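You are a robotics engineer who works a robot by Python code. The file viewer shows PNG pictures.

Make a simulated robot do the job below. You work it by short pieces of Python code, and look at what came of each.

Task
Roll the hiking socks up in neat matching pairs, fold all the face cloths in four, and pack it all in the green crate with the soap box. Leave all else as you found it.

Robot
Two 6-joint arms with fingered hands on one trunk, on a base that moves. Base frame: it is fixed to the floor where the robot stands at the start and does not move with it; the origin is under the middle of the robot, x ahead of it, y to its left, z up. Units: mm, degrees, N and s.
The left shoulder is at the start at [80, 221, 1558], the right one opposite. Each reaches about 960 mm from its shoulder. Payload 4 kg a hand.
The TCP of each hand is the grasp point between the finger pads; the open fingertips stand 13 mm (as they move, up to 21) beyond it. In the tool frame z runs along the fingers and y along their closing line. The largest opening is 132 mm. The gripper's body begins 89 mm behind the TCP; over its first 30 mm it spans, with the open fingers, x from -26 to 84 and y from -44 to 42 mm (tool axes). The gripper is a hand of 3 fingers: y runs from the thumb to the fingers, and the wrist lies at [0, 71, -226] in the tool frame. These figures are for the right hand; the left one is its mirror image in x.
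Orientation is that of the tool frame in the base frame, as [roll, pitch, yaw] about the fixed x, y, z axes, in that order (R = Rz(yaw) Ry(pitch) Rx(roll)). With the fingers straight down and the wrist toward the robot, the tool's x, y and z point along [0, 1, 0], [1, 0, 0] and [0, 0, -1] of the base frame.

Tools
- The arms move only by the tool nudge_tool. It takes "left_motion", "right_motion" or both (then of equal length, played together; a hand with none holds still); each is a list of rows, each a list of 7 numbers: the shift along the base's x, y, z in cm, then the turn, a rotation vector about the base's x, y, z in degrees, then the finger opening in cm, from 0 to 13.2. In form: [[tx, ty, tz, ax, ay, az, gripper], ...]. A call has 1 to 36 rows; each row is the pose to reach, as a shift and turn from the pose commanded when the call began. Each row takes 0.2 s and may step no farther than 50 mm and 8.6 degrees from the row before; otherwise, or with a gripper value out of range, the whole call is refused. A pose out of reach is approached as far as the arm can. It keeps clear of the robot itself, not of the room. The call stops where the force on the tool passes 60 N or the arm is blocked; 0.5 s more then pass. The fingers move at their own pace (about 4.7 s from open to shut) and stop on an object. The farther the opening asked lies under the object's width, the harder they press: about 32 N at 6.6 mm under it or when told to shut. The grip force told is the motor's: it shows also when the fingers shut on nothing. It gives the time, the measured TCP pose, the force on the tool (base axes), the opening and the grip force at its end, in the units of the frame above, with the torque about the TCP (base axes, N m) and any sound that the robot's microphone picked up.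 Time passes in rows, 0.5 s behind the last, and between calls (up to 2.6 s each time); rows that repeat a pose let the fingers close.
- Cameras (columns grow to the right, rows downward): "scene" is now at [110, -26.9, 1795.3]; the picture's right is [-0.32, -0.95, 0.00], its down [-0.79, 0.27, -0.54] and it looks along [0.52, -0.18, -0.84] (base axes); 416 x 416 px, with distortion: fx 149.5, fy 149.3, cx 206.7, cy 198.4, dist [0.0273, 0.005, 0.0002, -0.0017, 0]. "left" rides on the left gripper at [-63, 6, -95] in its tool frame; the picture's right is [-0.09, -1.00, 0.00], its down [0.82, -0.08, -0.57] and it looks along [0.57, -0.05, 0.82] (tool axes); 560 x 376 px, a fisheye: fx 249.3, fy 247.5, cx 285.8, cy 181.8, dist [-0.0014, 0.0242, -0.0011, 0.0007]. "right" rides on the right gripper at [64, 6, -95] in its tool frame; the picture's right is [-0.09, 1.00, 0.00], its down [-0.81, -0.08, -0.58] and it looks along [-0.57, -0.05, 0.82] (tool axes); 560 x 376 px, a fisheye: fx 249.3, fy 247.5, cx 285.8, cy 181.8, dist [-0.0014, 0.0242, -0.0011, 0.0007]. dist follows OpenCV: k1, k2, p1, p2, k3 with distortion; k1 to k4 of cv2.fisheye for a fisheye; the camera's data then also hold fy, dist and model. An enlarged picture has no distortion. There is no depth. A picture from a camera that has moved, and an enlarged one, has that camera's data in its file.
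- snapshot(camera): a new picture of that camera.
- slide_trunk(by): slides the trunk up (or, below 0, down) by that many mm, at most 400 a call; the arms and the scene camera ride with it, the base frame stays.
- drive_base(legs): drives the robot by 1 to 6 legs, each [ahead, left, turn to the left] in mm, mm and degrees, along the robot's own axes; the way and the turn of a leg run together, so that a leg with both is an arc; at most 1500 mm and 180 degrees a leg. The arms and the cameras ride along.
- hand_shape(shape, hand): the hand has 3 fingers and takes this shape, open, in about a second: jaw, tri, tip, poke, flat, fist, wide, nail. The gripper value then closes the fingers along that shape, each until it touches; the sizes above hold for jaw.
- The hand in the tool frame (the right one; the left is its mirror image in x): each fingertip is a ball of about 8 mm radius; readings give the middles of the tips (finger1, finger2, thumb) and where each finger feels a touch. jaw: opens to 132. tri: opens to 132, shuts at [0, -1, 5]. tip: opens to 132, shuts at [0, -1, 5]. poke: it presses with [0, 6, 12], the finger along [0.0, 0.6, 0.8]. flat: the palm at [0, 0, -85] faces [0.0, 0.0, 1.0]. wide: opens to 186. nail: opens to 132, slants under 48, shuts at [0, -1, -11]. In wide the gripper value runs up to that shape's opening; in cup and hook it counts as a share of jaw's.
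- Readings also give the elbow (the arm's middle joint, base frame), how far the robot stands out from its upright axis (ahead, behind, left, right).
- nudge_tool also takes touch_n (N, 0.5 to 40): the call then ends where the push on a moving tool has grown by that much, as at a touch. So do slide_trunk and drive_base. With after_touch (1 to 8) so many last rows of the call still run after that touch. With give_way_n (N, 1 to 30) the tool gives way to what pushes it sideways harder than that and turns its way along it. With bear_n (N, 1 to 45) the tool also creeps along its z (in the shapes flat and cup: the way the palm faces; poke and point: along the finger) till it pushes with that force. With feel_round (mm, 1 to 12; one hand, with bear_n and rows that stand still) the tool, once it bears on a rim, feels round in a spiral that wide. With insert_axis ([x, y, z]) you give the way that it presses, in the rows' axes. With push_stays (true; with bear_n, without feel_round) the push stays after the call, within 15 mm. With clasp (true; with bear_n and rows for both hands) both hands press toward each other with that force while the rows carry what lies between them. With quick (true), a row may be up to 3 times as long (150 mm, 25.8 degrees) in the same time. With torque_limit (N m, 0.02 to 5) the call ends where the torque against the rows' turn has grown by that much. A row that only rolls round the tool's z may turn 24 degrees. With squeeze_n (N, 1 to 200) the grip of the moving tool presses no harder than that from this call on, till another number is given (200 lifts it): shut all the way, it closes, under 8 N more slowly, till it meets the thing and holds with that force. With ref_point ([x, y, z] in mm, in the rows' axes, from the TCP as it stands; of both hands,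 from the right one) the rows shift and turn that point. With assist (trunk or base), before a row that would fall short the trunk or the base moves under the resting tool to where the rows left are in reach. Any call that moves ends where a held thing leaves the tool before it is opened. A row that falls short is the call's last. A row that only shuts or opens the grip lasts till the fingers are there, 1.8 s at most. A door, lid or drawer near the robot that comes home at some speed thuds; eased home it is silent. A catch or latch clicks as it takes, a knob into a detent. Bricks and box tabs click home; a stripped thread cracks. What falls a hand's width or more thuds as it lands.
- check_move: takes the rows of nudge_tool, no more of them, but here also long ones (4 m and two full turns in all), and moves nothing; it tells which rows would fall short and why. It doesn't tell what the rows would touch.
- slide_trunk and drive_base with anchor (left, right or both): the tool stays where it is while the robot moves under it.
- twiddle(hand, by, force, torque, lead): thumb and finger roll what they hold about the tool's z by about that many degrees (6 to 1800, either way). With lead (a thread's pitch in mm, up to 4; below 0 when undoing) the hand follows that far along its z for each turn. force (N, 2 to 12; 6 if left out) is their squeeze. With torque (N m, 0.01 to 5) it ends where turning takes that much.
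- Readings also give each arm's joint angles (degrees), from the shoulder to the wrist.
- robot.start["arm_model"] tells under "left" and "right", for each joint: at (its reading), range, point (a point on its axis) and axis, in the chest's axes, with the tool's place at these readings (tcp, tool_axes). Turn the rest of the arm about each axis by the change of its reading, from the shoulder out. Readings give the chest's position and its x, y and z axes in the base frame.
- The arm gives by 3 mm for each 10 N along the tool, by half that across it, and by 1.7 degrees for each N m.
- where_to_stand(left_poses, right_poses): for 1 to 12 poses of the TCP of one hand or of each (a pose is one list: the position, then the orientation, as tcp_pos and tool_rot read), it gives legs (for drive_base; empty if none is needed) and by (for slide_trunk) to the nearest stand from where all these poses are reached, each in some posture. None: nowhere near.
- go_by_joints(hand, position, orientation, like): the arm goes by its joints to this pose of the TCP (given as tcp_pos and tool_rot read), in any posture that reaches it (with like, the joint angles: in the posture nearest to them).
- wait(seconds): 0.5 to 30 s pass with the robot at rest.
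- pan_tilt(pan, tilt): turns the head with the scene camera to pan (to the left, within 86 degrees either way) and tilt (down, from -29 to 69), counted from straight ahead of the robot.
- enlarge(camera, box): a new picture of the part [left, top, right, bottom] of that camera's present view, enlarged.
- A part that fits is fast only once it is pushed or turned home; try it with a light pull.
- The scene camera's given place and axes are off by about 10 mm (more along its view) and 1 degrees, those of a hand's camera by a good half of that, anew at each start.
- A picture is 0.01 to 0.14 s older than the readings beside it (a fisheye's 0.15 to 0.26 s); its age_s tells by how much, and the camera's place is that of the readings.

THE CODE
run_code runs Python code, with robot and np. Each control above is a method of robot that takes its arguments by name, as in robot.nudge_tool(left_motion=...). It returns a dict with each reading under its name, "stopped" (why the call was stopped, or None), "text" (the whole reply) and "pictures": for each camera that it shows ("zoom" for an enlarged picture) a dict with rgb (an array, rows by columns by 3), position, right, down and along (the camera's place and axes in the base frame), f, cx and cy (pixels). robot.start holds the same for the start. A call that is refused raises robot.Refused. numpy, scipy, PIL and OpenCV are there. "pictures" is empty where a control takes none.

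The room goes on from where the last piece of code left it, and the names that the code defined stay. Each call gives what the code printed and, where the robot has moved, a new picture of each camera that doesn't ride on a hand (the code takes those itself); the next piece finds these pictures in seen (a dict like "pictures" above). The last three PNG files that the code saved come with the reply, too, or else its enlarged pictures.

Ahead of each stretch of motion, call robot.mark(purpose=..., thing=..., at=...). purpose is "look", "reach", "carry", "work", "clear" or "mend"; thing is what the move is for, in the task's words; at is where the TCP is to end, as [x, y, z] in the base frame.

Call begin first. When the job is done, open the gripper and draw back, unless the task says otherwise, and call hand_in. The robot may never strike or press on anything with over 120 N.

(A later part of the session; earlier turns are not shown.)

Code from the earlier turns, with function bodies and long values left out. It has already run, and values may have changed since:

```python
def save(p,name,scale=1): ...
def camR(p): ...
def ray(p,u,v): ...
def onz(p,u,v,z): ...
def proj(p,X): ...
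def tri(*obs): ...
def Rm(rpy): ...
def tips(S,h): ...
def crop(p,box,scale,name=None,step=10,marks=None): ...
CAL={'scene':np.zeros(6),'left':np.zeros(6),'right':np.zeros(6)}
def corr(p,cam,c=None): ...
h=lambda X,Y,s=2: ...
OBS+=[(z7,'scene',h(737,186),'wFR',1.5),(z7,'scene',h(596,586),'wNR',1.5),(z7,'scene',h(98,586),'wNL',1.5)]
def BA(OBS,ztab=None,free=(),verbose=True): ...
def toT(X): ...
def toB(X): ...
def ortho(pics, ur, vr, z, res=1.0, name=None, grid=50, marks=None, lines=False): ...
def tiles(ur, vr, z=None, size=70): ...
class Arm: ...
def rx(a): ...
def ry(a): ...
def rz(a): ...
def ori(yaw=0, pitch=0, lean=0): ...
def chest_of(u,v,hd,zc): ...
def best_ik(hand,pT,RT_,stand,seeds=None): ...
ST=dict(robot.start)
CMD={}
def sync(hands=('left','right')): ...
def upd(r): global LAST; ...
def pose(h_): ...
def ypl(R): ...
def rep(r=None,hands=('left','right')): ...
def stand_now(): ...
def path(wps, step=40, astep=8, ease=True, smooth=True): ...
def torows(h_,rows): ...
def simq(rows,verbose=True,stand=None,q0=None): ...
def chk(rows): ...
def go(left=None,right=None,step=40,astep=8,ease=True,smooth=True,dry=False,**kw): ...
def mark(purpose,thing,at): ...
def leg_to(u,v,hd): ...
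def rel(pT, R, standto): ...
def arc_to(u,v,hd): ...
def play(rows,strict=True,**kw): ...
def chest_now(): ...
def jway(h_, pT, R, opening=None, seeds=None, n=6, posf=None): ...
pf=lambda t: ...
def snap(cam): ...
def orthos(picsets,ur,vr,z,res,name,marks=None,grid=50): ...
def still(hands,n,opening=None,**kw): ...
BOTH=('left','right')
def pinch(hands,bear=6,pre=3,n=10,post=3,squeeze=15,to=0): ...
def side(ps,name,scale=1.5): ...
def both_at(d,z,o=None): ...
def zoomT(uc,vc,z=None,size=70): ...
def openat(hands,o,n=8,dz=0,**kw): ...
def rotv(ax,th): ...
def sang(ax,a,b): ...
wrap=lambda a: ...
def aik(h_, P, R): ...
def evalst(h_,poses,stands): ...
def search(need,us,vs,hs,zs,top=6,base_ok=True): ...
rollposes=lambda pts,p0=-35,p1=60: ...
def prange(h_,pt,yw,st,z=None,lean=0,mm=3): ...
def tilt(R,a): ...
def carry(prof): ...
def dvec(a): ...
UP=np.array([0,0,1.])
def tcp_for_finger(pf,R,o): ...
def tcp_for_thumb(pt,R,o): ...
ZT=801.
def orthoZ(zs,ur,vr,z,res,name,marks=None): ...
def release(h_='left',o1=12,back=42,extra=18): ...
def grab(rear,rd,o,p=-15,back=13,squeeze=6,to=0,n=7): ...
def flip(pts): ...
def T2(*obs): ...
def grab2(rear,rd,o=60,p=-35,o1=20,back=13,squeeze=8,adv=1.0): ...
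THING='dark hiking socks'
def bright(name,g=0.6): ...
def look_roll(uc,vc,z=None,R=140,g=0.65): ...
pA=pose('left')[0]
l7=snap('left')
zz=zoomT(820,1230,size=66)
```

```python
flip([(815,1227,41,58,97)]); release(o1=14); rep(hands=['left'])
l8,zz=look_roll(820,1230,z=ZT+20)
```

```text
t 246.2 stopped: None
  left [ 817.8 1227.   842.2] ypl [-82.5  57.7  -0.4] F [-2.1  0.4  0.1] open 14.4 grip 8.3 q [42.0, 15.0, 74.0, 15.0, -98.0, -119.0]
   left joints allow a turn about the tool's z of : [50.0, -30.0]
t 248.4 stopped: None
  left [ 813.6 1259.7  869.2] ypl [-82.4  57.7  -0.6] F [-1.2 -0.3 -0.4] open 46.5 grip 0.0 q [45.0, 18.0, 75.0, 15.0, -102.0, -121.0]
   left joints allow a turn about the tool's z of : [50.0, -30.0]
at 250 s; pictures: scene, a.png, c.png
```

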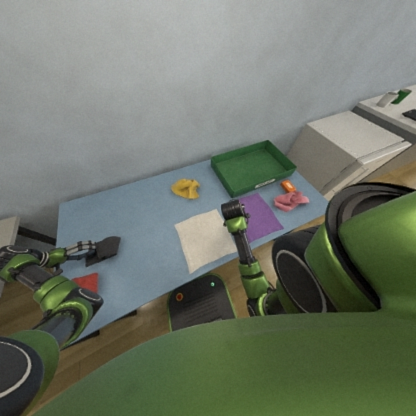

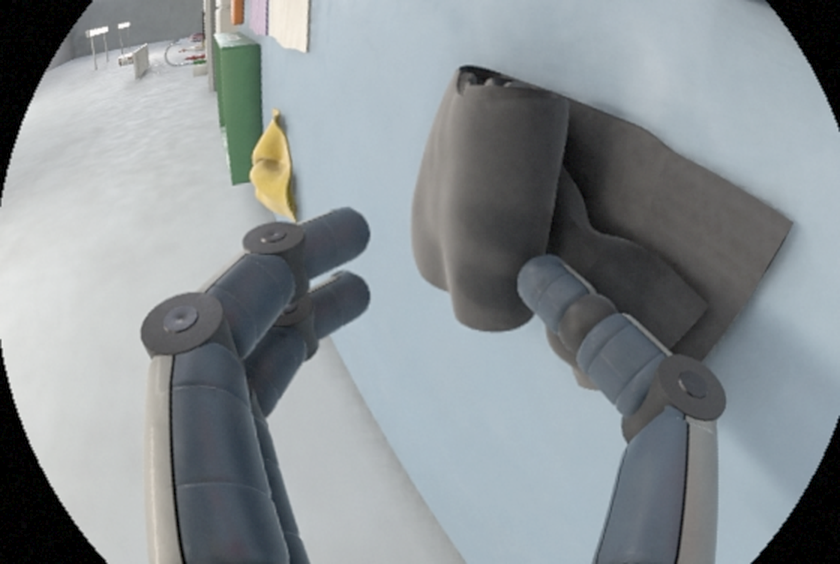

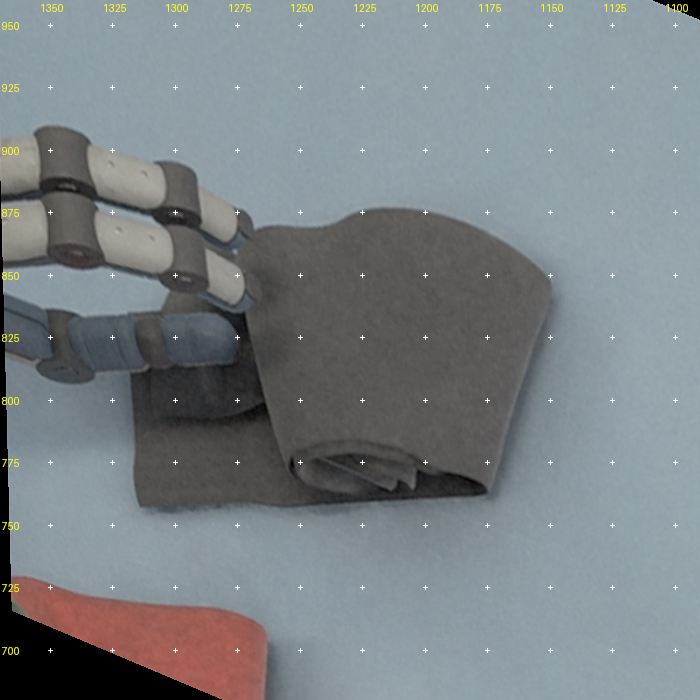

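```python
def grab2(rear,rd,o=60,p=-35,o1=20,back=13,squeeze=8,adv=1.0,zf=9.5):
    d=dvec(rd); R0=ori(rd-180,p); pf=np.r_[rear[:2],ZT]-d*back+UP*zf
    p0=tcp_for_finger(pf,R0,o)
    mark('work',THING,p0)
    go(left=[(p0+UP*50+d*12,ori(rd-180,p+25),o),(p0+UP*16-d*6,R0,o),(p0,R0,o)],step=22); rep(hands=['left'])
    la=snap('left')
    n=int(np.ceil((o-o1)/5)); cs=np.cos(np.radians(p)); rr=[]
    for oo in np.linspace(o,o1,n+1)[1:]:
        rr.append((tcp_for_finger(pf+d*(o-oo)*cs*adv+UP*(o-oo)*0.08,R0,oo),R0,oo))
    rr+=[(rr[-1][0],R0,0)]
    play({'left':rr},squeeze_n=squeeze); rep(hands=['left'])
    lb=snap('left'); side([la,lb],'a.png'); CMD['left'][2]=0
grab2([820,1200],96,o=52,p=-24,o1=22,back=13,zf=20); bright('a.png',0.65)
```

```text
t 252.6 stopped: None
  left [ 821.4 1215.1  839.7] ypl [-83.9 -24.   -0.1] F [ 1.  -0.1  0. ] open 51.9 grip 0.3 q [0.0, 6.0, 84.0, -64.0, -100.0, -86.0]
   left joints allow a turn about the tool's z of : [80.0, -20.0]
t 255.6 stopped: None
  left [ 819.6 1229.4  835.7] ypl [-83.9 -23.9  -0.1] F [ 1.7 -0.6 -0.1] open 20.7 grip 8.0 q [2.0, 6.0, 84.0, -64.0, -98.0, -86.0]
   left joints allow a turn about the tool's z of : [80.0, -30.0]
at 256 s; pictures: scene, a.png
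```

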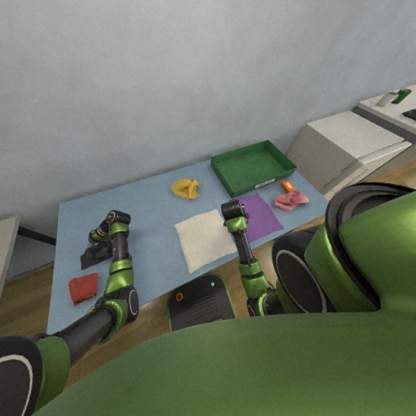

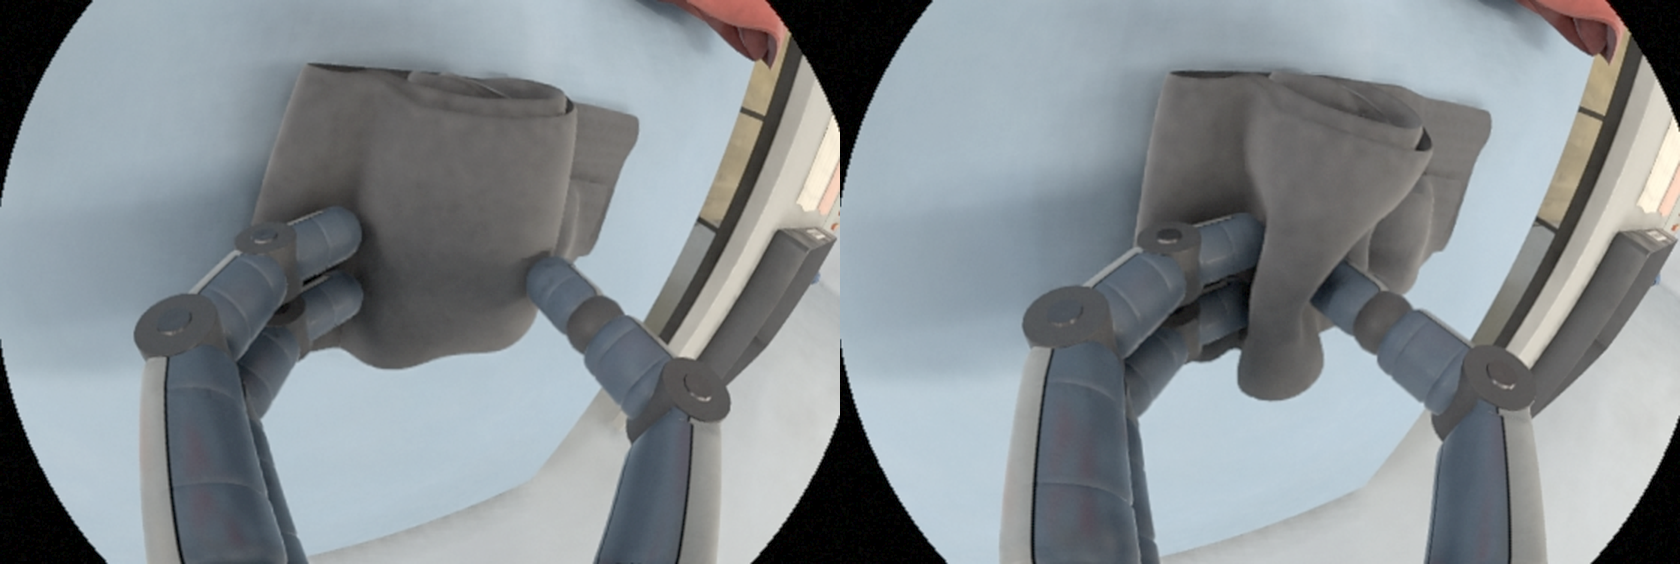

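```python
flip([(819,1232,50,-10,96),(818,1246,70,14,96),(815,1272,70,40,96),(813,1292,58,54,96),(812,1300,47,60,96)])
l7=snap('left'); side([l7],'c.png'); bright('c.png',0.65)
zz=zoomT(820,1280,size=66)
orthos([[corr(zz,'scene')]],(700,940),(1130,1430),ZT+30,0.45,'b.png',grid=25,marks=[pose('left')[0]]); bright('b.png')
```

```text
t 260.9 stopped: None
  left [ 814.9 1300.2  848.2] ypl [-83.3  60.1  -0.6] F [-1.7 -1.  -0.6] open 13.2 grip 8.1 q [49.0, 25.0, 60.0, 16.0, -97.0, -128.0]
   left joints allow a turn about the tool's z of : [50.0, -50.0]
at 261 s; pictures: scene, c.png, b.png
```

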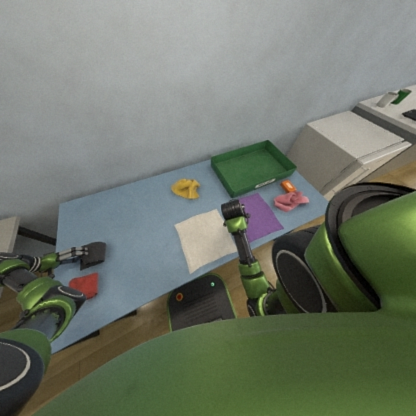

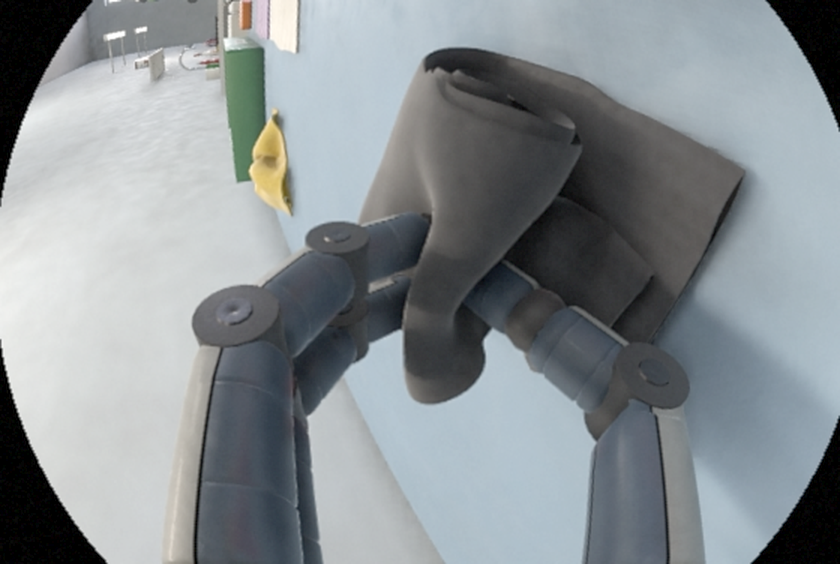

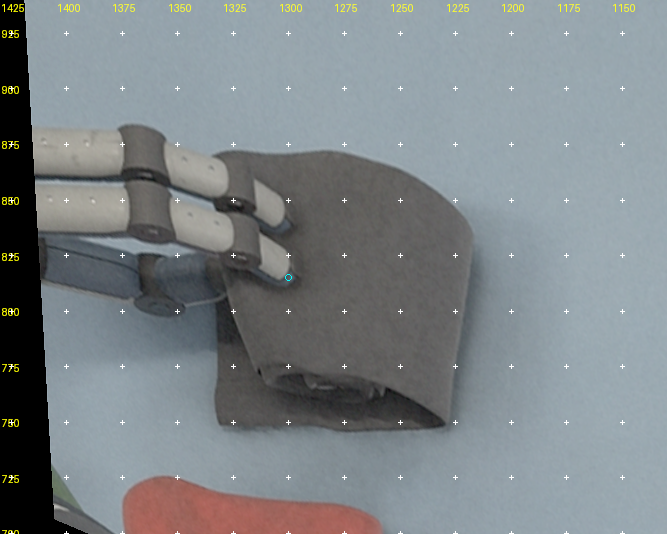

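```python
flip([(811,1275,50,60,96),(811,1252,45,60,96)])
l7=snap('left'); side([l7],'c.png'); bright('c.png',0.65)
zz=zoomT(820,1260,size=66)
orthos([[corr(zz,'scene')]],(700,940),(1130,1430),ZT+30,0.45,'b.png',grid=25,marks=[pose('left')[0]]); bright('b.png')
```

```text
t 262.2 stopped: None
  left [ 813.5 1252.3  846.3] ypl [-83.2  59.9  -0.6] F [-2.1 -0.3  0.3] open 13.2 grip 7.9 q [45.0, 18.0, 69.0, 16.0, -98.0, -123.0]
   left joints allow a turn about the tool's z of : [50.0, -40.0]
at 263 s; pictures: scene, c.png, b.png
```

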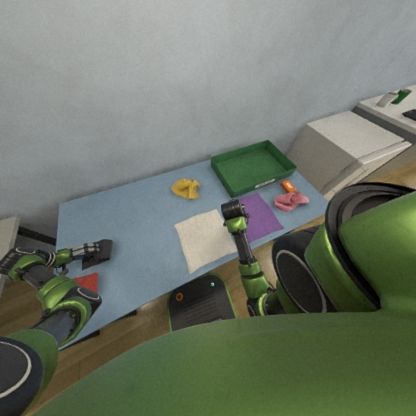

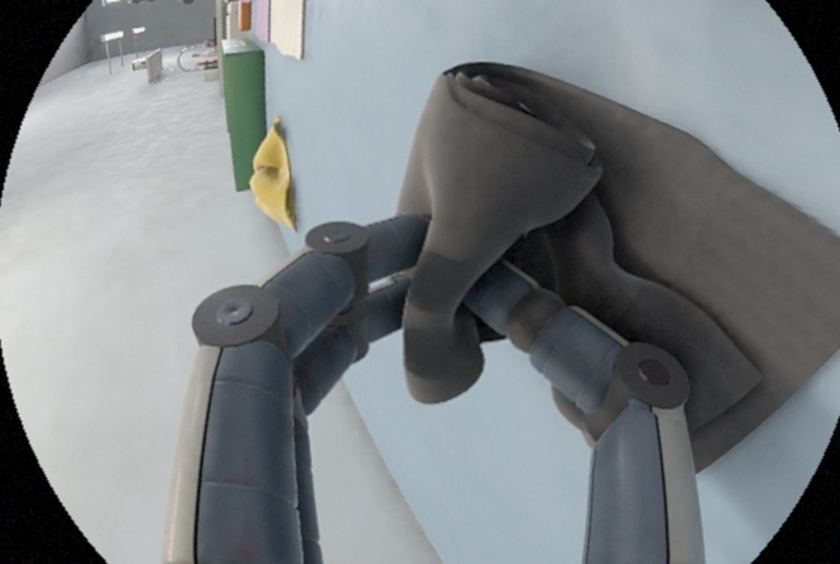

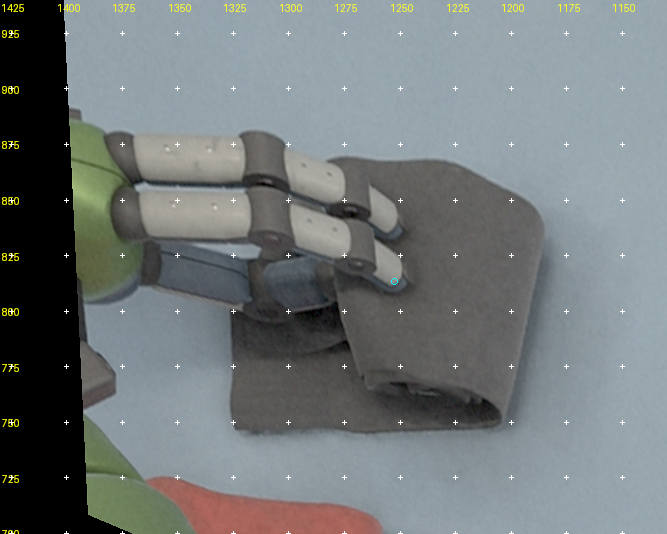

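```python
CMD['left'][0]=CMD['left'][0]+np.array([0,0,-3.]); release(o1=14); rep(hands=['left'])
l8,zz=look_roll(810,1260,z=ZT+20)
```

```text
t 264.2 stopped: None
  left [ 810.8 1284.9  872.3] ypl [-83.2  60.   -0.6] F [-1.5 -0.8 -0.3] open 44.1 grip 0.0 q [48.0, 21.0, 69.0, 16.0, -102.0, -125.0]
   left joints allow a turn about the tool's z of : [50.0, -30.0]
at 264 s; pictures: scene, a.png, c.png
```

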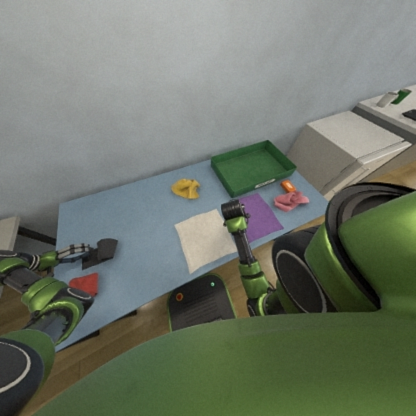

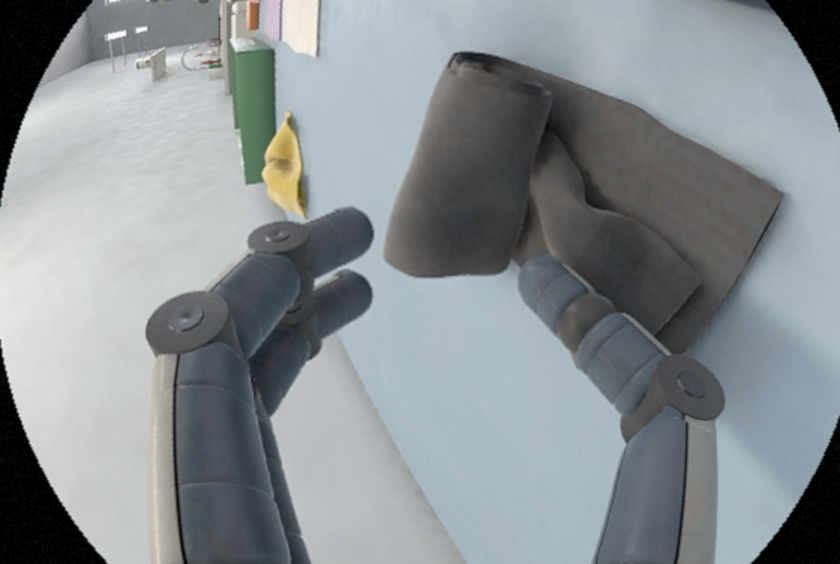

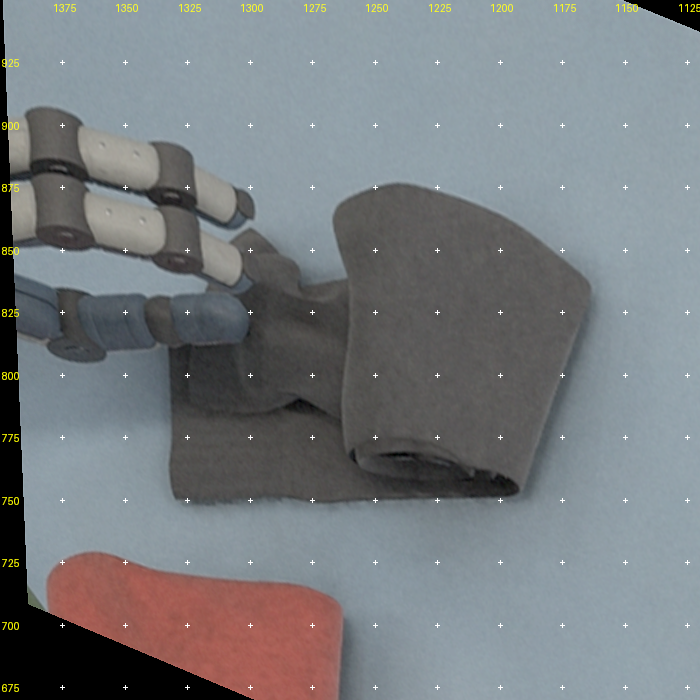

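```python
grab2([804,1179],83,o=56,p=-27,o1=24); bright('a.png',0.65)
pA=pose('left')[0]
flip([(pA[0],pA[1]+5,45,-12,84),(pA[0],pA[1]+24,68,12,87),(804,pA[1]+56,70,38,91),(801,pA[1]+82,57,54,94),(800,pA[1]+94,45,60,94)])
l7=snap('left'); side([l7],'c.png'); bright('c.png',0.65)
zz=zoomT(820,1280,size=66)
orthos([[corr(zz,'scene')]],(700,940),(1130,1430),ZT+30,0.45,'b.png',grid=25,marks=[pose('left')[0]]); bright('b.png')
```

```text
t 267.5 stopped: None
  left [ 808.9 1195.2  834.5] ypl [-96.9 -27.2  -0.1] F [ 1.3 -0.6  0.4] open 55.2 grip 0.2 q [-5.0, -1.0, 90.0, -67.0, -92.0, -88.0]
   left joints allow a turn about the tool's z of : [70.0, -40.0]
t 270.4 stopped: None
  left [ 811.  1209.4  830.1] ypl [-96.9 -27.1  -0.1] F [ 1.6 -0.6  0.4] open 19.5 grip 8.3 q [-2.0, -0.0, 89.0, -67.0, -90.0, -89.0]
   left joints allow a turn about the tool's z of : [70.0, -40.0]
t 275.7 stopped: None
  left [ 802.5 1303.1  849.1] ypl [-85.7  60.   -0.4] F [-1.5 -1.  -0.3] open 12.0 grip 7.4 q [50.0, 24.0, 60.0, 15.0, -98.0, -130.0]
   left joints allow a turn about the tool's z of : [40.0, -50.0]
at 278 s; pictures: scene, a.png, c.png, b.png
```

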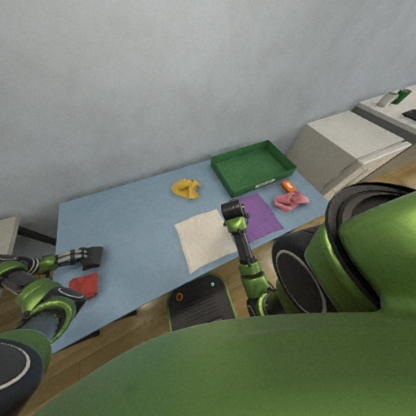

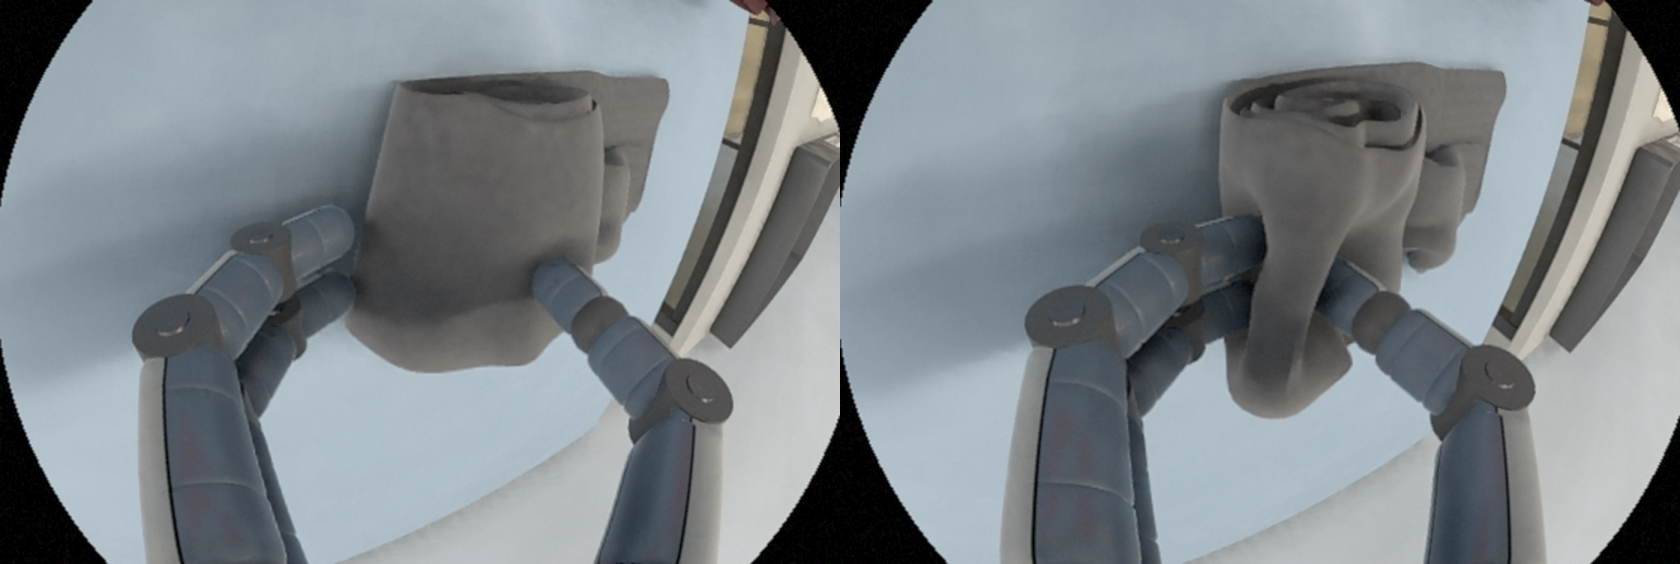

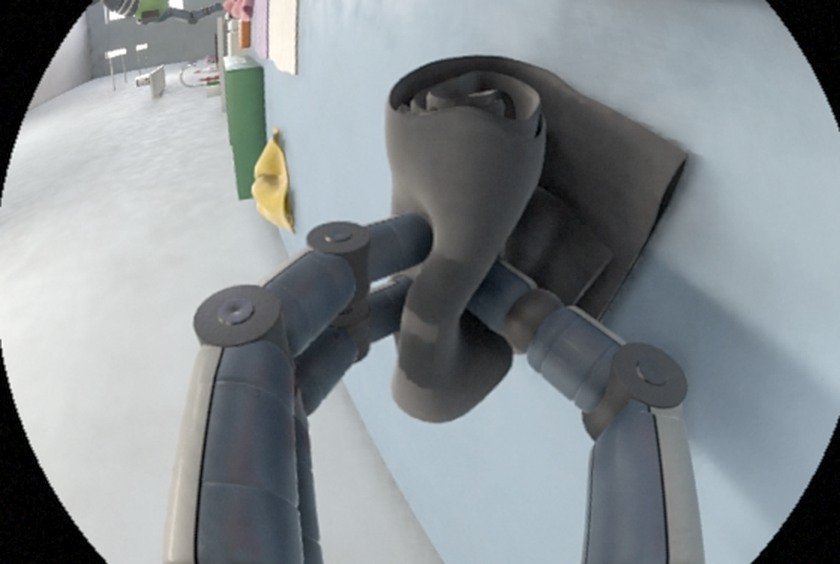

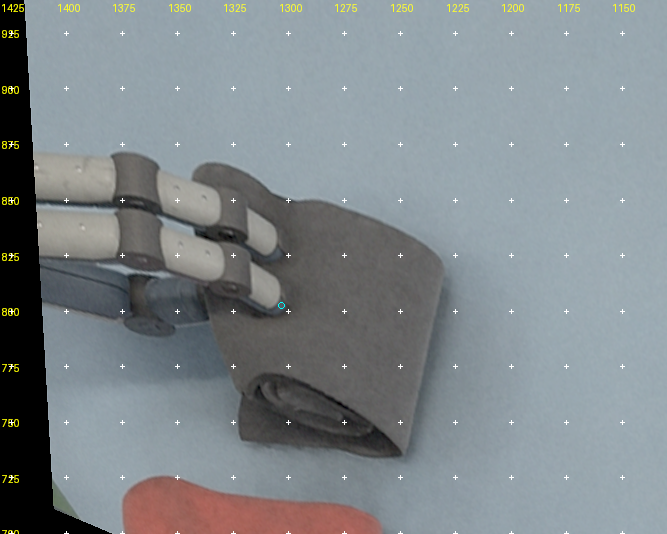

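```python
flip([(795,1312,42,60,96)])
mark('clear',THING,[795,1355,ZT+80])
release(o1=16,back=52); rep(hands=['left'])
l8,zz=look_roll(780,1300,z=ZT+25)
zz=zoomT(740,1310,z=ZT+20,size=55); save(zz,'b.png',2); bright('b.png',0.7)
```

```text
t 282.4 stopped: None
  left [ 797.9 1312.2  845.9] ypl [-83.3  59.9  -0.8] F [-1.4 -0.4 -0.7] open 12.0 grip 8.1 q [51.0, 24.0, 60.0, 15.0, -97.0, -130.0]
   left joints allow a turn about the tool's z of : [40.0, -50.0]
t 284.2 stopped: None
  left [ 793.5 1353.8  877.9] ypl [-83.3  59.9  -0.8] F [-1.9 -1.4 -0.7] open 43.8 grip 0.0 q [54.0, 29.0, 58.0, 14.0, -101.0, -132.0]
   left joints allow a turn about the tool's z of : [40.0, -50.0]
at 284 s; pictures: scene, a.png, c.png, b.png
```

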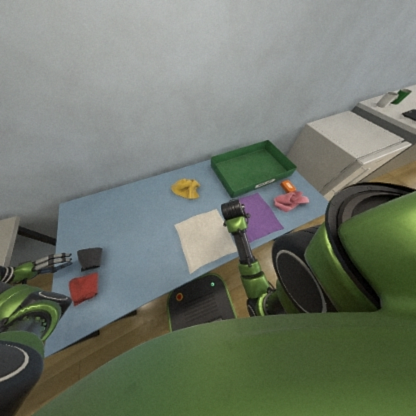

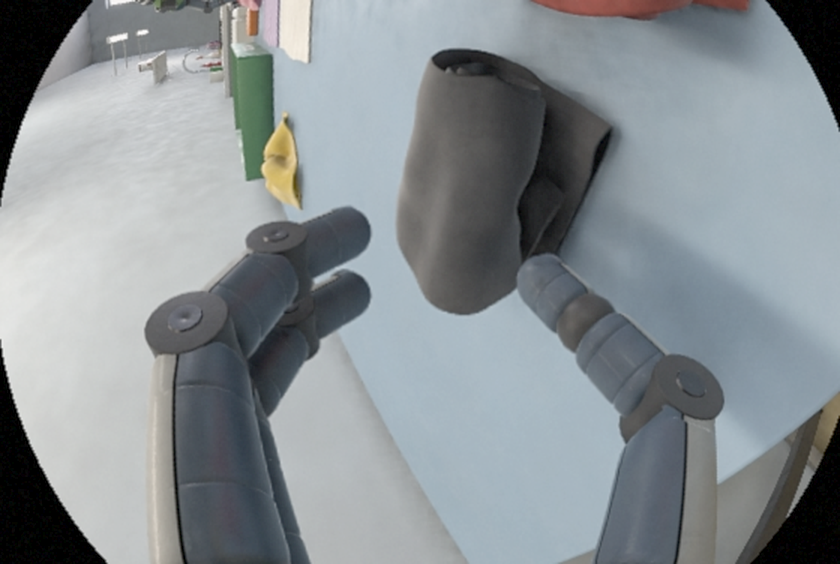

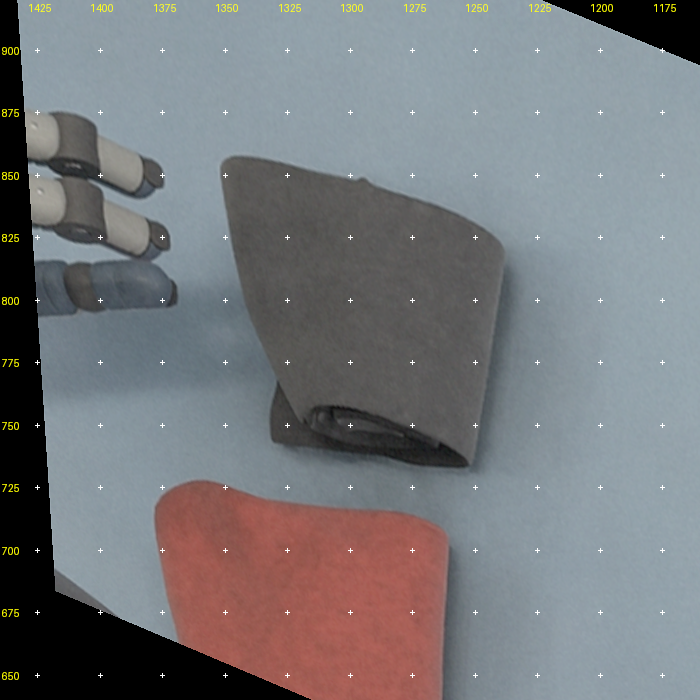

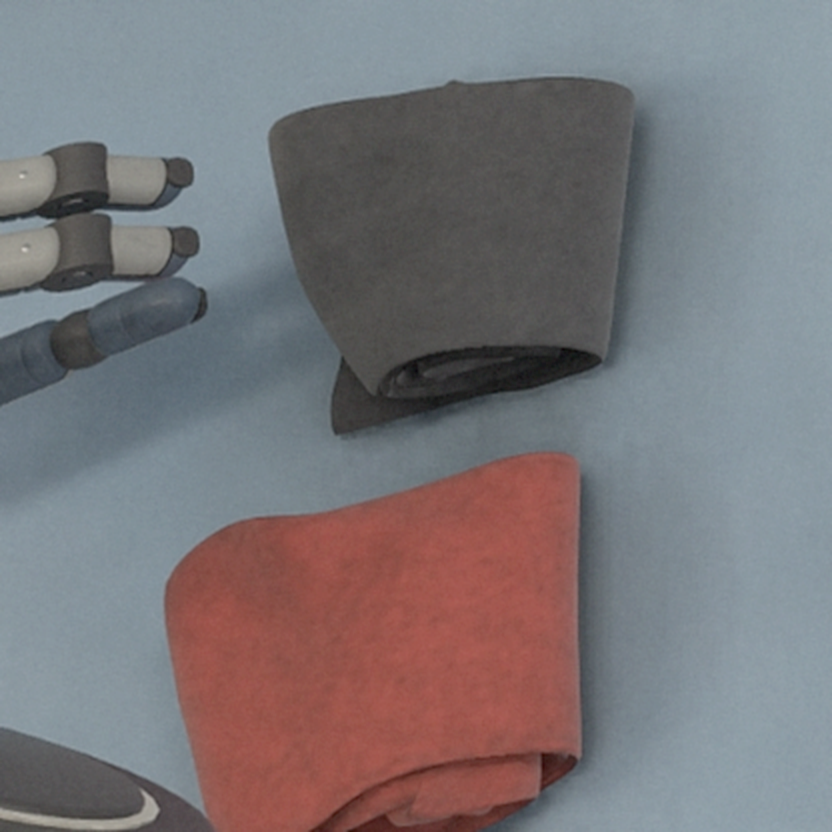

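```python
tl=tiles((500,860),(220,900),size=60)
ortho(tl,(480,880),(200,920),ZT+3,0.6,'a.png',grid=50)
for yw in (180,170,160,150):
    need={'left':[([815,826,ZT+13],ori(-yw)),([690,826,ZT+125],ori(-yw,-20)),([545,826,ZT+25],ori(-yw,-40))],
          'right':[([818,603,ZT+13],ori(yw)),([690,603,ZT+125],ori(yw,-20)),([548,603,ZT+25],ori(yw,-40))]}
    print(yw); search(need,range(150,400,20),[715],[0],range(1340,1561,40),top=3)
for h_,sg in (('right',-1),('left',1)):
    need={h_:[([605,715-sg*130,ZT+13],ori(-sg*90,-8)),([605,715,ZT+125],ori(-sg*90,20)),([605,715+sg*125,ZT+30],ori(-sg*90,40))]}
    print(h_); search(need,range(150,400,20),[715],[0],range(1340,1561,40),top=3)
```

```text
180
[ 250.  715.    0. 1540.] 17.3
[ 210.  715.    0. 1540.] 17.3
[ 230.  715.    0. 1540.] 17.1
170
[ 210.  715.    0. 1500.] 29.5
[ 230.  715.    0. 1500.] 29.4
[ 190.  715.    0. 1500.] 26.2
160
[ 170.  715.    0. 1420.] 34.0
[ 190.  715.    0. 1460.] 33.6
[ 150.  715.    0. 1420.] 32.9
150
[ 150.  715.    0. 1420.] 30.3
[ 150.  715.    0. 1380.] 29.4
[ 150.  715.    0. 1340.] 28.3
right
[ 350.  715.    0. 1540.] 4.9
[ 330.  715.    0. 1540.] 4.8
[ 370.  715.    0. 1540.] 4.6
left
[ 350.  715.    0. 1540.] 4.8
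[ 370.  715.    0. 1540.] 4.4
[ 390.  715.    0. 1540.] 4.1
at 284 s; pictures: a.png
```

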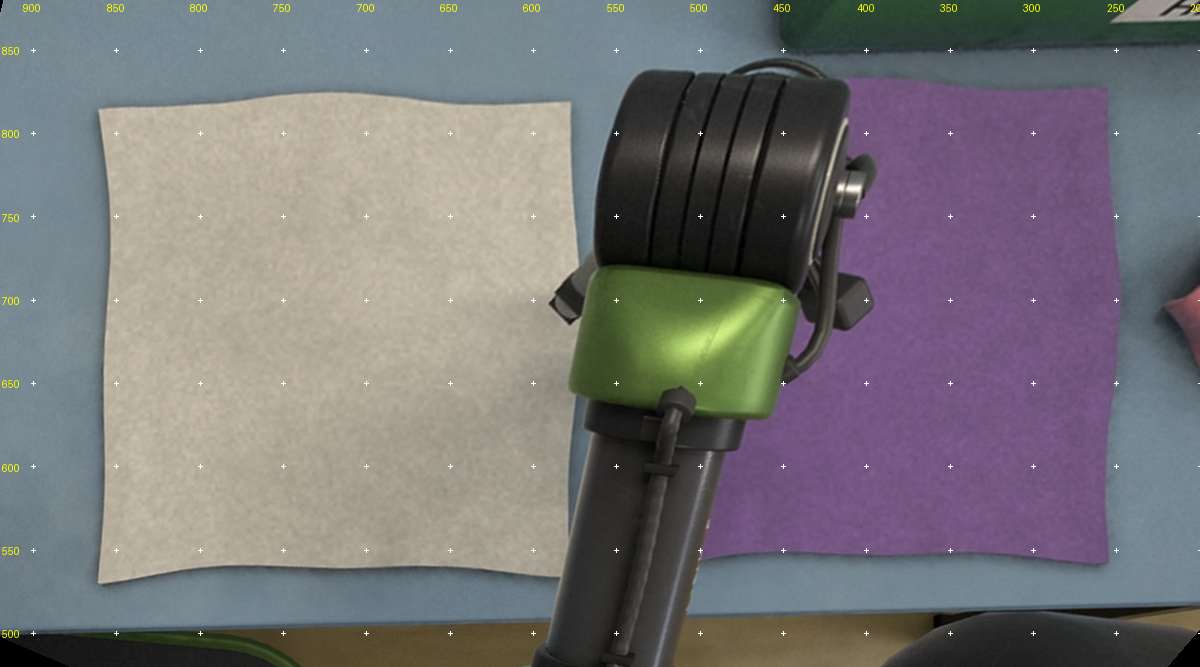

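```python
WC=np.array([677.5,717.5])
def needs1(c,yw=178):
    out={}
    for h_,sg in (('left',1),('right',-1)):
        v=c[1]+sg*100
        out[h_]=[([c[0],v,ZT+13],ori(-sg*yw)),([c[0]+50,v,ZT+165],ori(-sg*yw,-5)),([c[0]-30,v,ZT+80],ori(-sg*yw,-25)),([c[0]-110,v,ZT+24],ori(-sg*yw,-40))]
    return out
nd=needs1(WC); search(nd,range(150,400,20),range(660,780,20),[0],range(1380,1581,40),top=4)
nd['right']+=[([640,717,ZT+16],ori(90)),([660,690,ZT+100],ori(110,0)),([690,650,ZT+190],ori(140,0))]
s_=search(nd,range(150,400,20),range(660,800,20),[0],range(1380,1581,40),top=4)
print(np.round(evalst('right',nd['right'],[s_])[0][:,0]))
# crate
for nm,ps in (('back',[([1165,200,ZT+165],ori(175)),([1030,200,ZT+26],ori(175,-32))]),('front',[([875,200,ZT+165],ori(175)),([1005,200,ZT+26],ori(175,35))])):
    print(nm); search({'right':ps},range(250,480,20),range(200,700,40),[0],range(1380,1581,40),top=4)
```

```text
[ 270.  720.    0. 1580.] 23.8
[ 250.  720.    0. 1580.] 22.1
[ 270.  700.    0. 1580.] 21.1
[ 270.  720.    0. 1540.] 20.9
[ 250.  720.    0. 1580.] 18.2
[ 250.  740.    0. 1580.] 18.2
[ 270.  740.    0. 1580.] 17.9
[ 250.  700.    0. 1580.] 17.2
[[ -24.   -6.   74.  -29.  -34. -135.]
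 [ -21.   -8.  101.  -21.  -52. -150.]
 [ -38.  -22.   90.  -77.  -37.  -86.]
 [ -74.  -20.   66.  -92.  -73.  -47.]
 [ -43.   15.   49.  -28.  -93.  -41.]
 [ -40.    4.   78.  -37.  -97.  -70.]
 [ -33.   -3.  101.  -38.  -86. -109.]]
back
[ 470.  200.    0. 1500.] 25.2
[ 470.  240.    0. 1540.] 23.2
[ 430.  200.    0. 1460.] 23.0
[ 450.  200.    0. 1500.] 22.9
front
[ 470.  200.    0. 1420.] 19.4
[ 450.  200.    0. 1380.] 18.3
[ 430.  200.    0. 1380.] 17.9
[ 450.  200.    0. 1420.] 17.4
at 284 s; pictures: none, as the robot has not moved
```

```python
THING='white face cloth'
mark('reach',THING,[677,817,ZT+70])
upd(robot.slide_trunk(by=140)); sync()
upd(robot.drive_base(legs=[arc_to(260,720,0)])); sync(); rep(); print(stand_now())
tl=tiles((500,860),(540,900),size=60)
ortho(tl,(480,880),(520,920),ZT+3,0.5,'a.png',grid=50)
```

```text
t 288.9 stopped: None
  left [ 692.4 1238.1 1017.3] ypl [-78.8  59.9  -0.6] F [-1.7  0.   0.1] open 44.1 grip 0.1 q [54.0, 29.0, 58.0, 14.0, -101.0, -132.0]
  right [ 646.8  450.7 1048.1] ypl [139.6  -0.1   0.3] F [ 0.6 -0.3  0. ] open 43.5 grip 0.0 q [2.0, -18.0, 128.0, -24.0, -78.0, -143.0]
(np.float64(255.43754726938016), np.float64(723.3800034871043), np.float64(0.17271748967442946), 1559.5)
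at 289 s; pictures: scene, a.png
```

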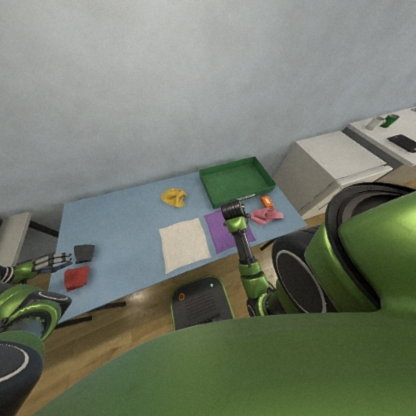

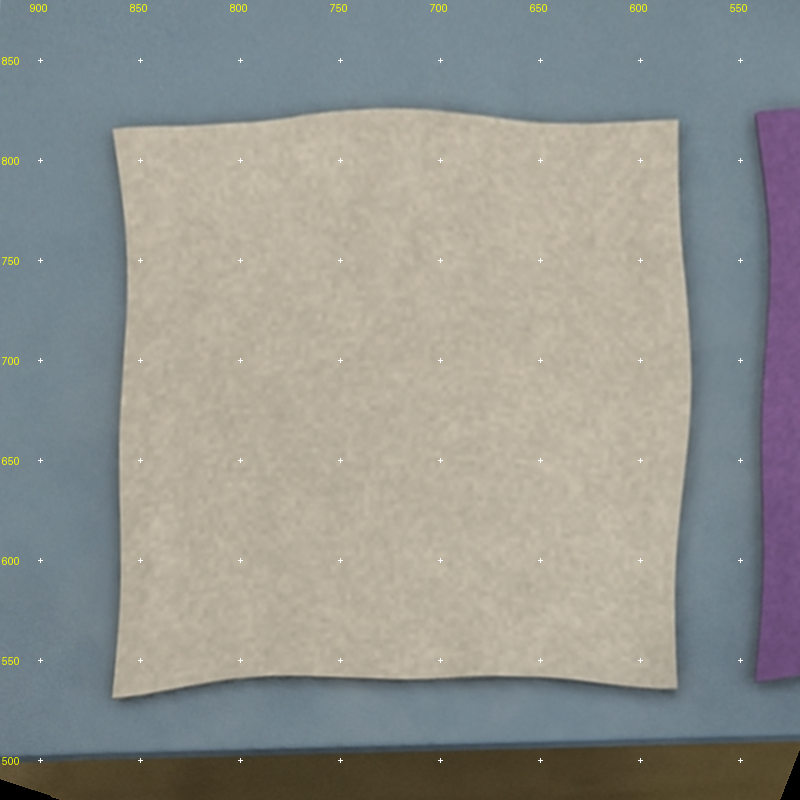

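```python
tlw=tl
PLw=np.array([678,820.]); PRw=np.array([679.5,621.])
W=dict(left=jway('left',np.r_[PLw,ZT+85],ori(-179),46,n=4),right=jway('right',np.r_[PRw,ZT+85],ori(179),46,n=4))
go(**W); rep()
l9=snap('left'); r9=snap('right'); side([l9,r9],'a.png')
orthos([[corr(l9,'left')],[corr(r9,'right')]],(480,880),(520,920),ZT+3,0.5,'c.png',marks=[(531,864),(816,863),(536,582),(820,581),PLw,PRw])
```

```text
t 292.9 stopped: None
  left [677.2 818.1 886.9] ypl [-178.9    0.1    0.1] F [ 0.4  0.2 -0.3] open 44.1 grip 0.1 q [-26.0, -12.0, 96.0, -22.0, -50.0, -144.0]
  right [678.7 619.1 885.3] ypl [178.9   0.1   0. ] F [ 0.2 -0.1 -0.2] open 45.3 grip 0.1 q [-24.0, -12.0, 96.0, -21.0, -49.0, -146.0]
   left joints allow a turn about the tool's z of : [10.0, -110.0]
   right joints allow a turn about the tool's z of : [110.0, -10.0]
at 293 s; pictures: scene, a.png, c.png
```

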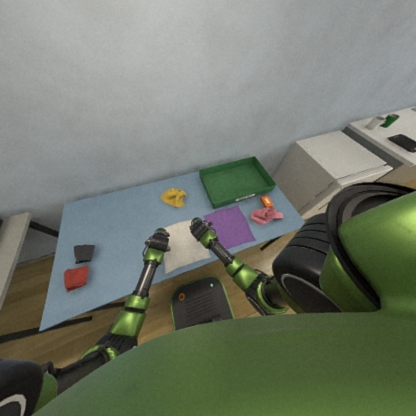

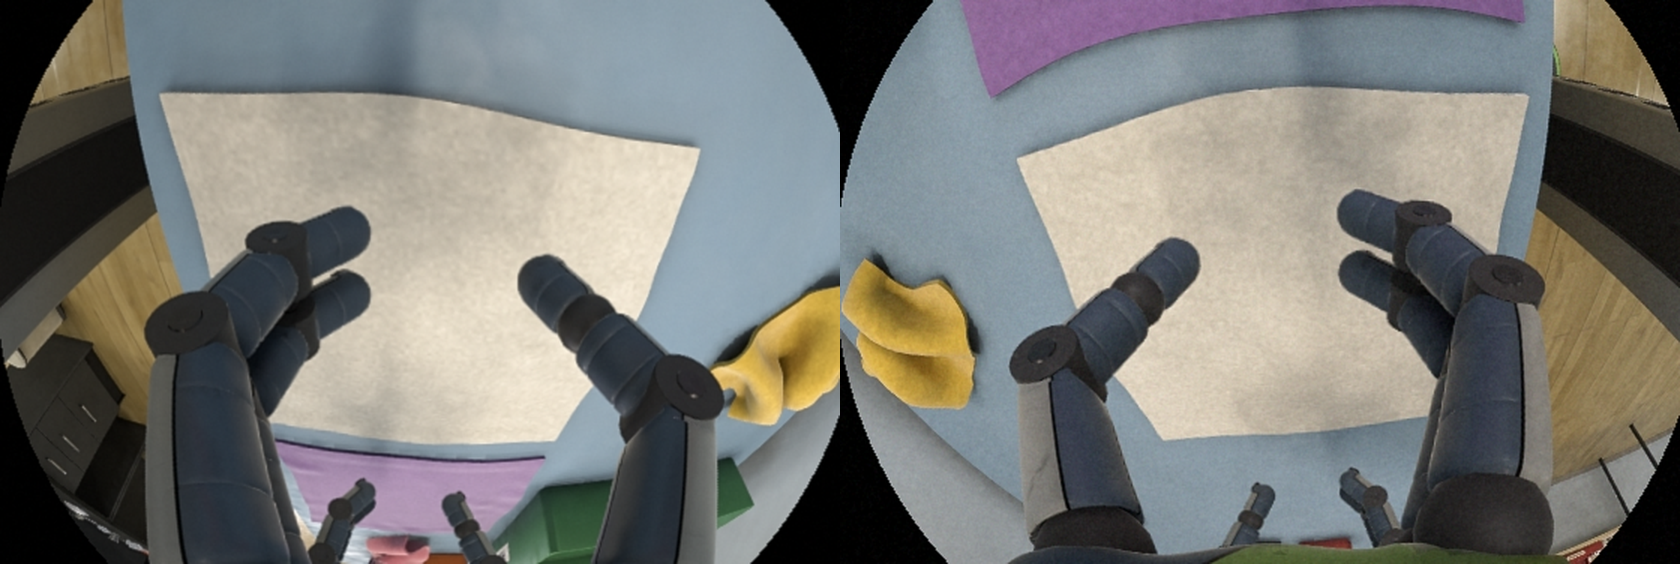

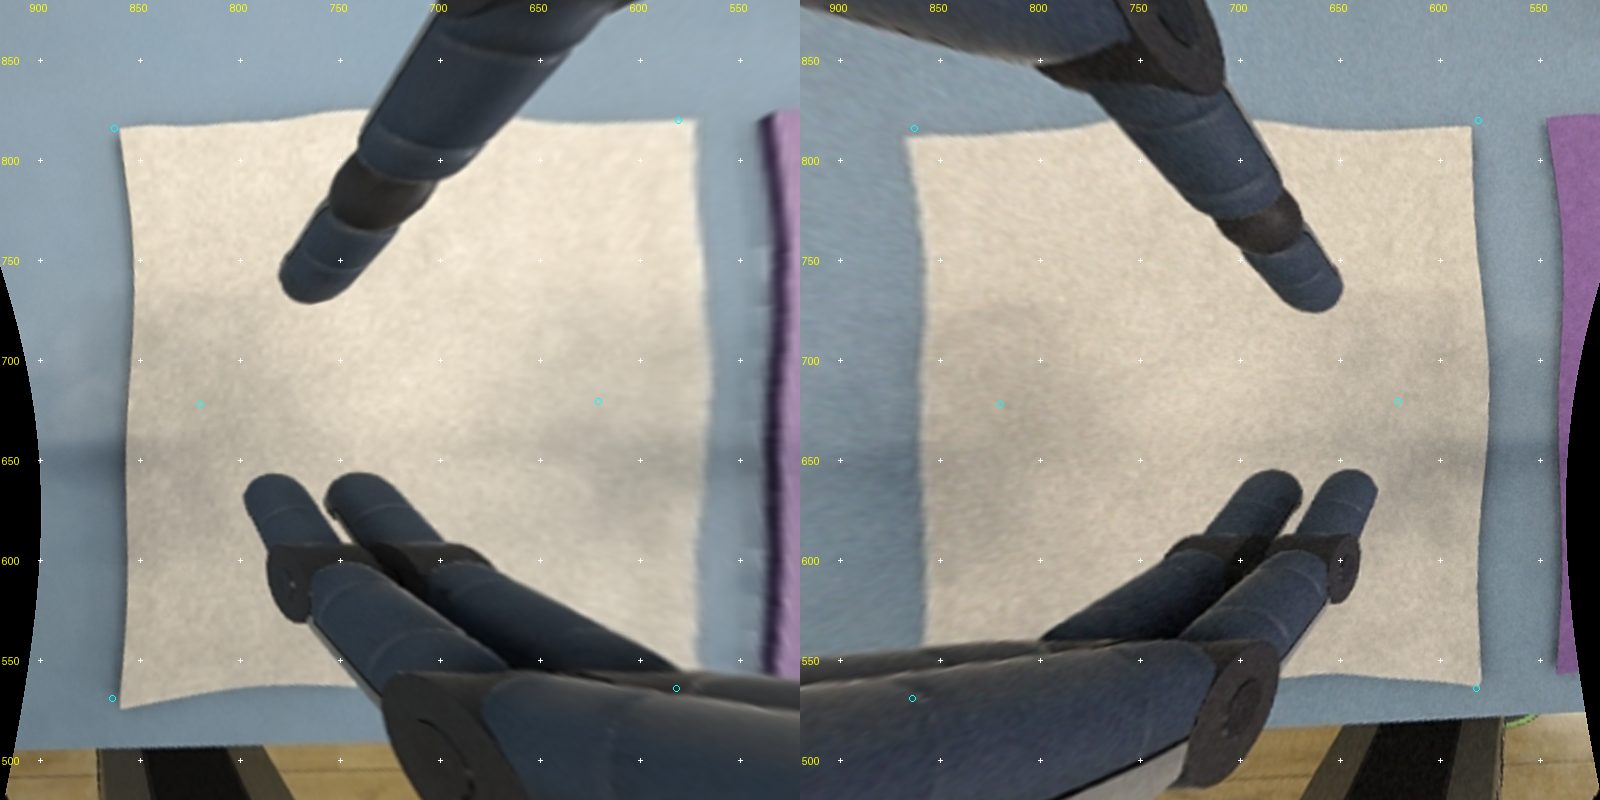

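```python
sraw=snap('scene'); sc=corr(sraw,'scene')
O2=[]
for n,(u,v) in dict(w2NL=(531,864),w2FL=(816,863.5),w2NR=(536,582),w2FR=(820.5,581),p2FL=(824,543),p2NL=(539,542.5)).items():
    O2.append((sraw,'scene',tuple(proj(sc,toB([u,v,ZT+3]))[0]),n,0.25))
for n,xy in dict(w2NL=(160,93),w2FL=(700,149),w2FR=(555,440)).items(): O2.append((l9,'left',h(*xy,1.5),n,0.8))
for n,xy in dict(w2FR=(177,159),w2NR=(688,95),w2FL=(323,440),p2FL=(152,97),p2NL=(684,22)).items(): O2.append((r9,'right',h(*xy,1.5),n,0.8))
TL_=tips(ST,'left'); TR_=tips(ST,'right')
for X,xy in zip(TL_,[(347,231),(347,294),(541,279)]): O2.append((l9,'left',h(*xy,1.5),X,2))
for X,xy in zip(TR_,[(520,212),(521,273),(336,261)]): O2.append((r9,'right',h(*xy,1.5),X,2))
C,z,P=BA(OBS+O2,ztab=804)
for n in P:
    if '2' in n: print(n,toT(P[n]))
```

```text
cost 18.106782360691074 z 804.4012825444742 sd 0.4630438359836564
{'scene': array([ 7.9,  0.3,  5.1, -0.5,  0.8, -1.5]), 'left': array([-3.8, -5.5,  4.2,  0.1, -0.4,  0. ]), 'right': array([ 1.1,  2.6, -4.2,  0.6, -0.5,  0.5])}
{'p2FL': array([944.8, 280.2, 804.4]), 'p2NL': array([672.3, 361.1, 804.2]), 'pFL': array([940.7, 274.4, 804.5]), 'pNL': array([671.1, 363.8, 804.3]), 'pNR': array([587. ,  94.1, 804.5]), 'w2FL': array([1029.8,  588.8,  805.1]), 'w2FR': array([952.3, 318.6, 804.9]), 'w2NL': array([755.2, 671.1, 805. ]), 'w2NR': array([679.6, 400.1, 804.7]), 'wFR': array([949.2, 312.6, 804.5]), 'wNL': array([764.7, 670.8, 804.4]), 'wNR': array([680.4, 401.9, 804.1])}
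[('left', 'pNR', [-0.2, -0.0]), ('left', 'pNL', [0.2, 0.1]), ('left', 'pFL', [0.1, -0.3]), ('left', 'wFR', [-0.1, -0.3]), ('left', 'wNR', [-0.2, 0.9]), ('left', 'wNL', [0.0, 0.1]), ('left', 'known', [-0.7, -0.3]), ('left', 'known', [0.4, 2.6]), ('left', 'known', [-2.9, 1.7]), ('scene', 'pNR', [0.1, 0.4]), ('scene', 'pNL', [0.0, -0.3]), ('scene', 'pFL', [-0.3, 0.0]), ('scene', 'known', [-0.7, -5.0]), ('scene', 'wFR', [-0.3, 0.3]), ('scene', 'wNR', [0.6, 0.2]), ('scene', 'wNL', [0.0, -0.1]), ('scene', 'w2NL', [0.2, 0.1]), ('scene', 'w2FL', [0.0, -0.1]), ('scene', 'w2NR', [0.0, 0.1]), ('scene', 'w2FR', [-0.1, 0.1]), ('scene', 'p2FL', [-0.0, 0.1]), ('scene', 'p2NL', [-0.0, -0.1]), ('left', 'w2NL', [0.3, -0.2]), ('left', 'w2FL', [-0.3, -0.3]), ('left', 'w2FR', [0.1, -0.4]), ('right', 'w2FR', [-0.1, -0.3]), ('right', 'w2NR', [-0.2, -0.0]), ('right', 'w2FL', [-0.2, -0.4]), ('right', 'p2FL', [-0.1, -0.0]), ('right', 'p2NL', [0.2, -0.0]), ('left', 'known', [-1.5, -2.3]), ('left', 'known', [1.6, -1.0]), ('left', 'known', [1.9, 1.4]), ('right', 'known', [1.1, 0.0]), ('right', 'known', [-0.3, -0.4]), ('right', 'known', [0.2, 2.6])]
p2FL [822.8 542.3 804.4]
p2NL [538.6 540.7 804.2]
w2FL [814.6 862.3 805.1]
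w2FR [818.9 581.3 804.9]
w2NL [527.9 861.4 805. ]
w2NR [534.2 580.2 804.7]
at 293 s; pictures: none, as the robot has not moved
```

```python
for k in C: CAL[k]=C[k]
PLw=np.array([676,819.]); PRw=np.array([678,620.])
mark('work',THING,np.r_[PLw,ZT+14])
go(left=[(np.r_[PLw,ZT+17],ori(-179.3),44)],right=[(np.r_[PRw,ZT+17],ori(180.7),44)],step=28); rep()
pinch(BOTH,bear=6,pre=3,n=8,post=1,squeeze=12); rep()
l9=snap('left'); r9=snap('right'); side([l9,r9],'a.png')
```

```text
t 294.3 stopped: None
  left [675.5 816.8 819.1] ypl [-179.3    0.2    0.1] F [ 0.3 -0.9  0.8] open 43.2 grip 0.2 q [-26.0, -9.0, 82.0, -27.0, -39.0, -138.0]
  right [677.1 618.5 818.1] ypl [-179.6    0.3    0. ] F [ 0.5 -0.6  1.1] open 43.5 grip 0.0 q [-23.0, -9.0, 82.0, -24.0, -38.0, -142.0]
   left joints allow a turn about the tool's z of : [10.0, -330.0]
   right joints allow a turn about the tool's z of : [330.0, -10.0]
t 299.6 stopped: None
  left [674.8 816.5 815.4] ypl [-179.3    0.1    0.2] F [-0.7 -0.4  4.9] open 12.3 grip 11.8 q [-26.0, -9.0, 81.0, -27.0, -38.0, -137.0]
  right [677.3 618.2 814.8] ypl [-179.1    0.2    0. ] F [0.1 0.7 5.4] open 11.4 grip 11.5 q [-23.0, -9.0, 81.0, -24.0, -37.0, -143.0]
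   left_mean force : [-0.39, -0.12, 5.11]
   right_mean force : [0.16, -0.24, 4.92]
   left joints allow a turn about the tool's z of : [10.0, -330.0]
   right joints allow a turn about the tool's z of : [330.0, -10.0]
at 300 s; pictures: scene, a.png
```

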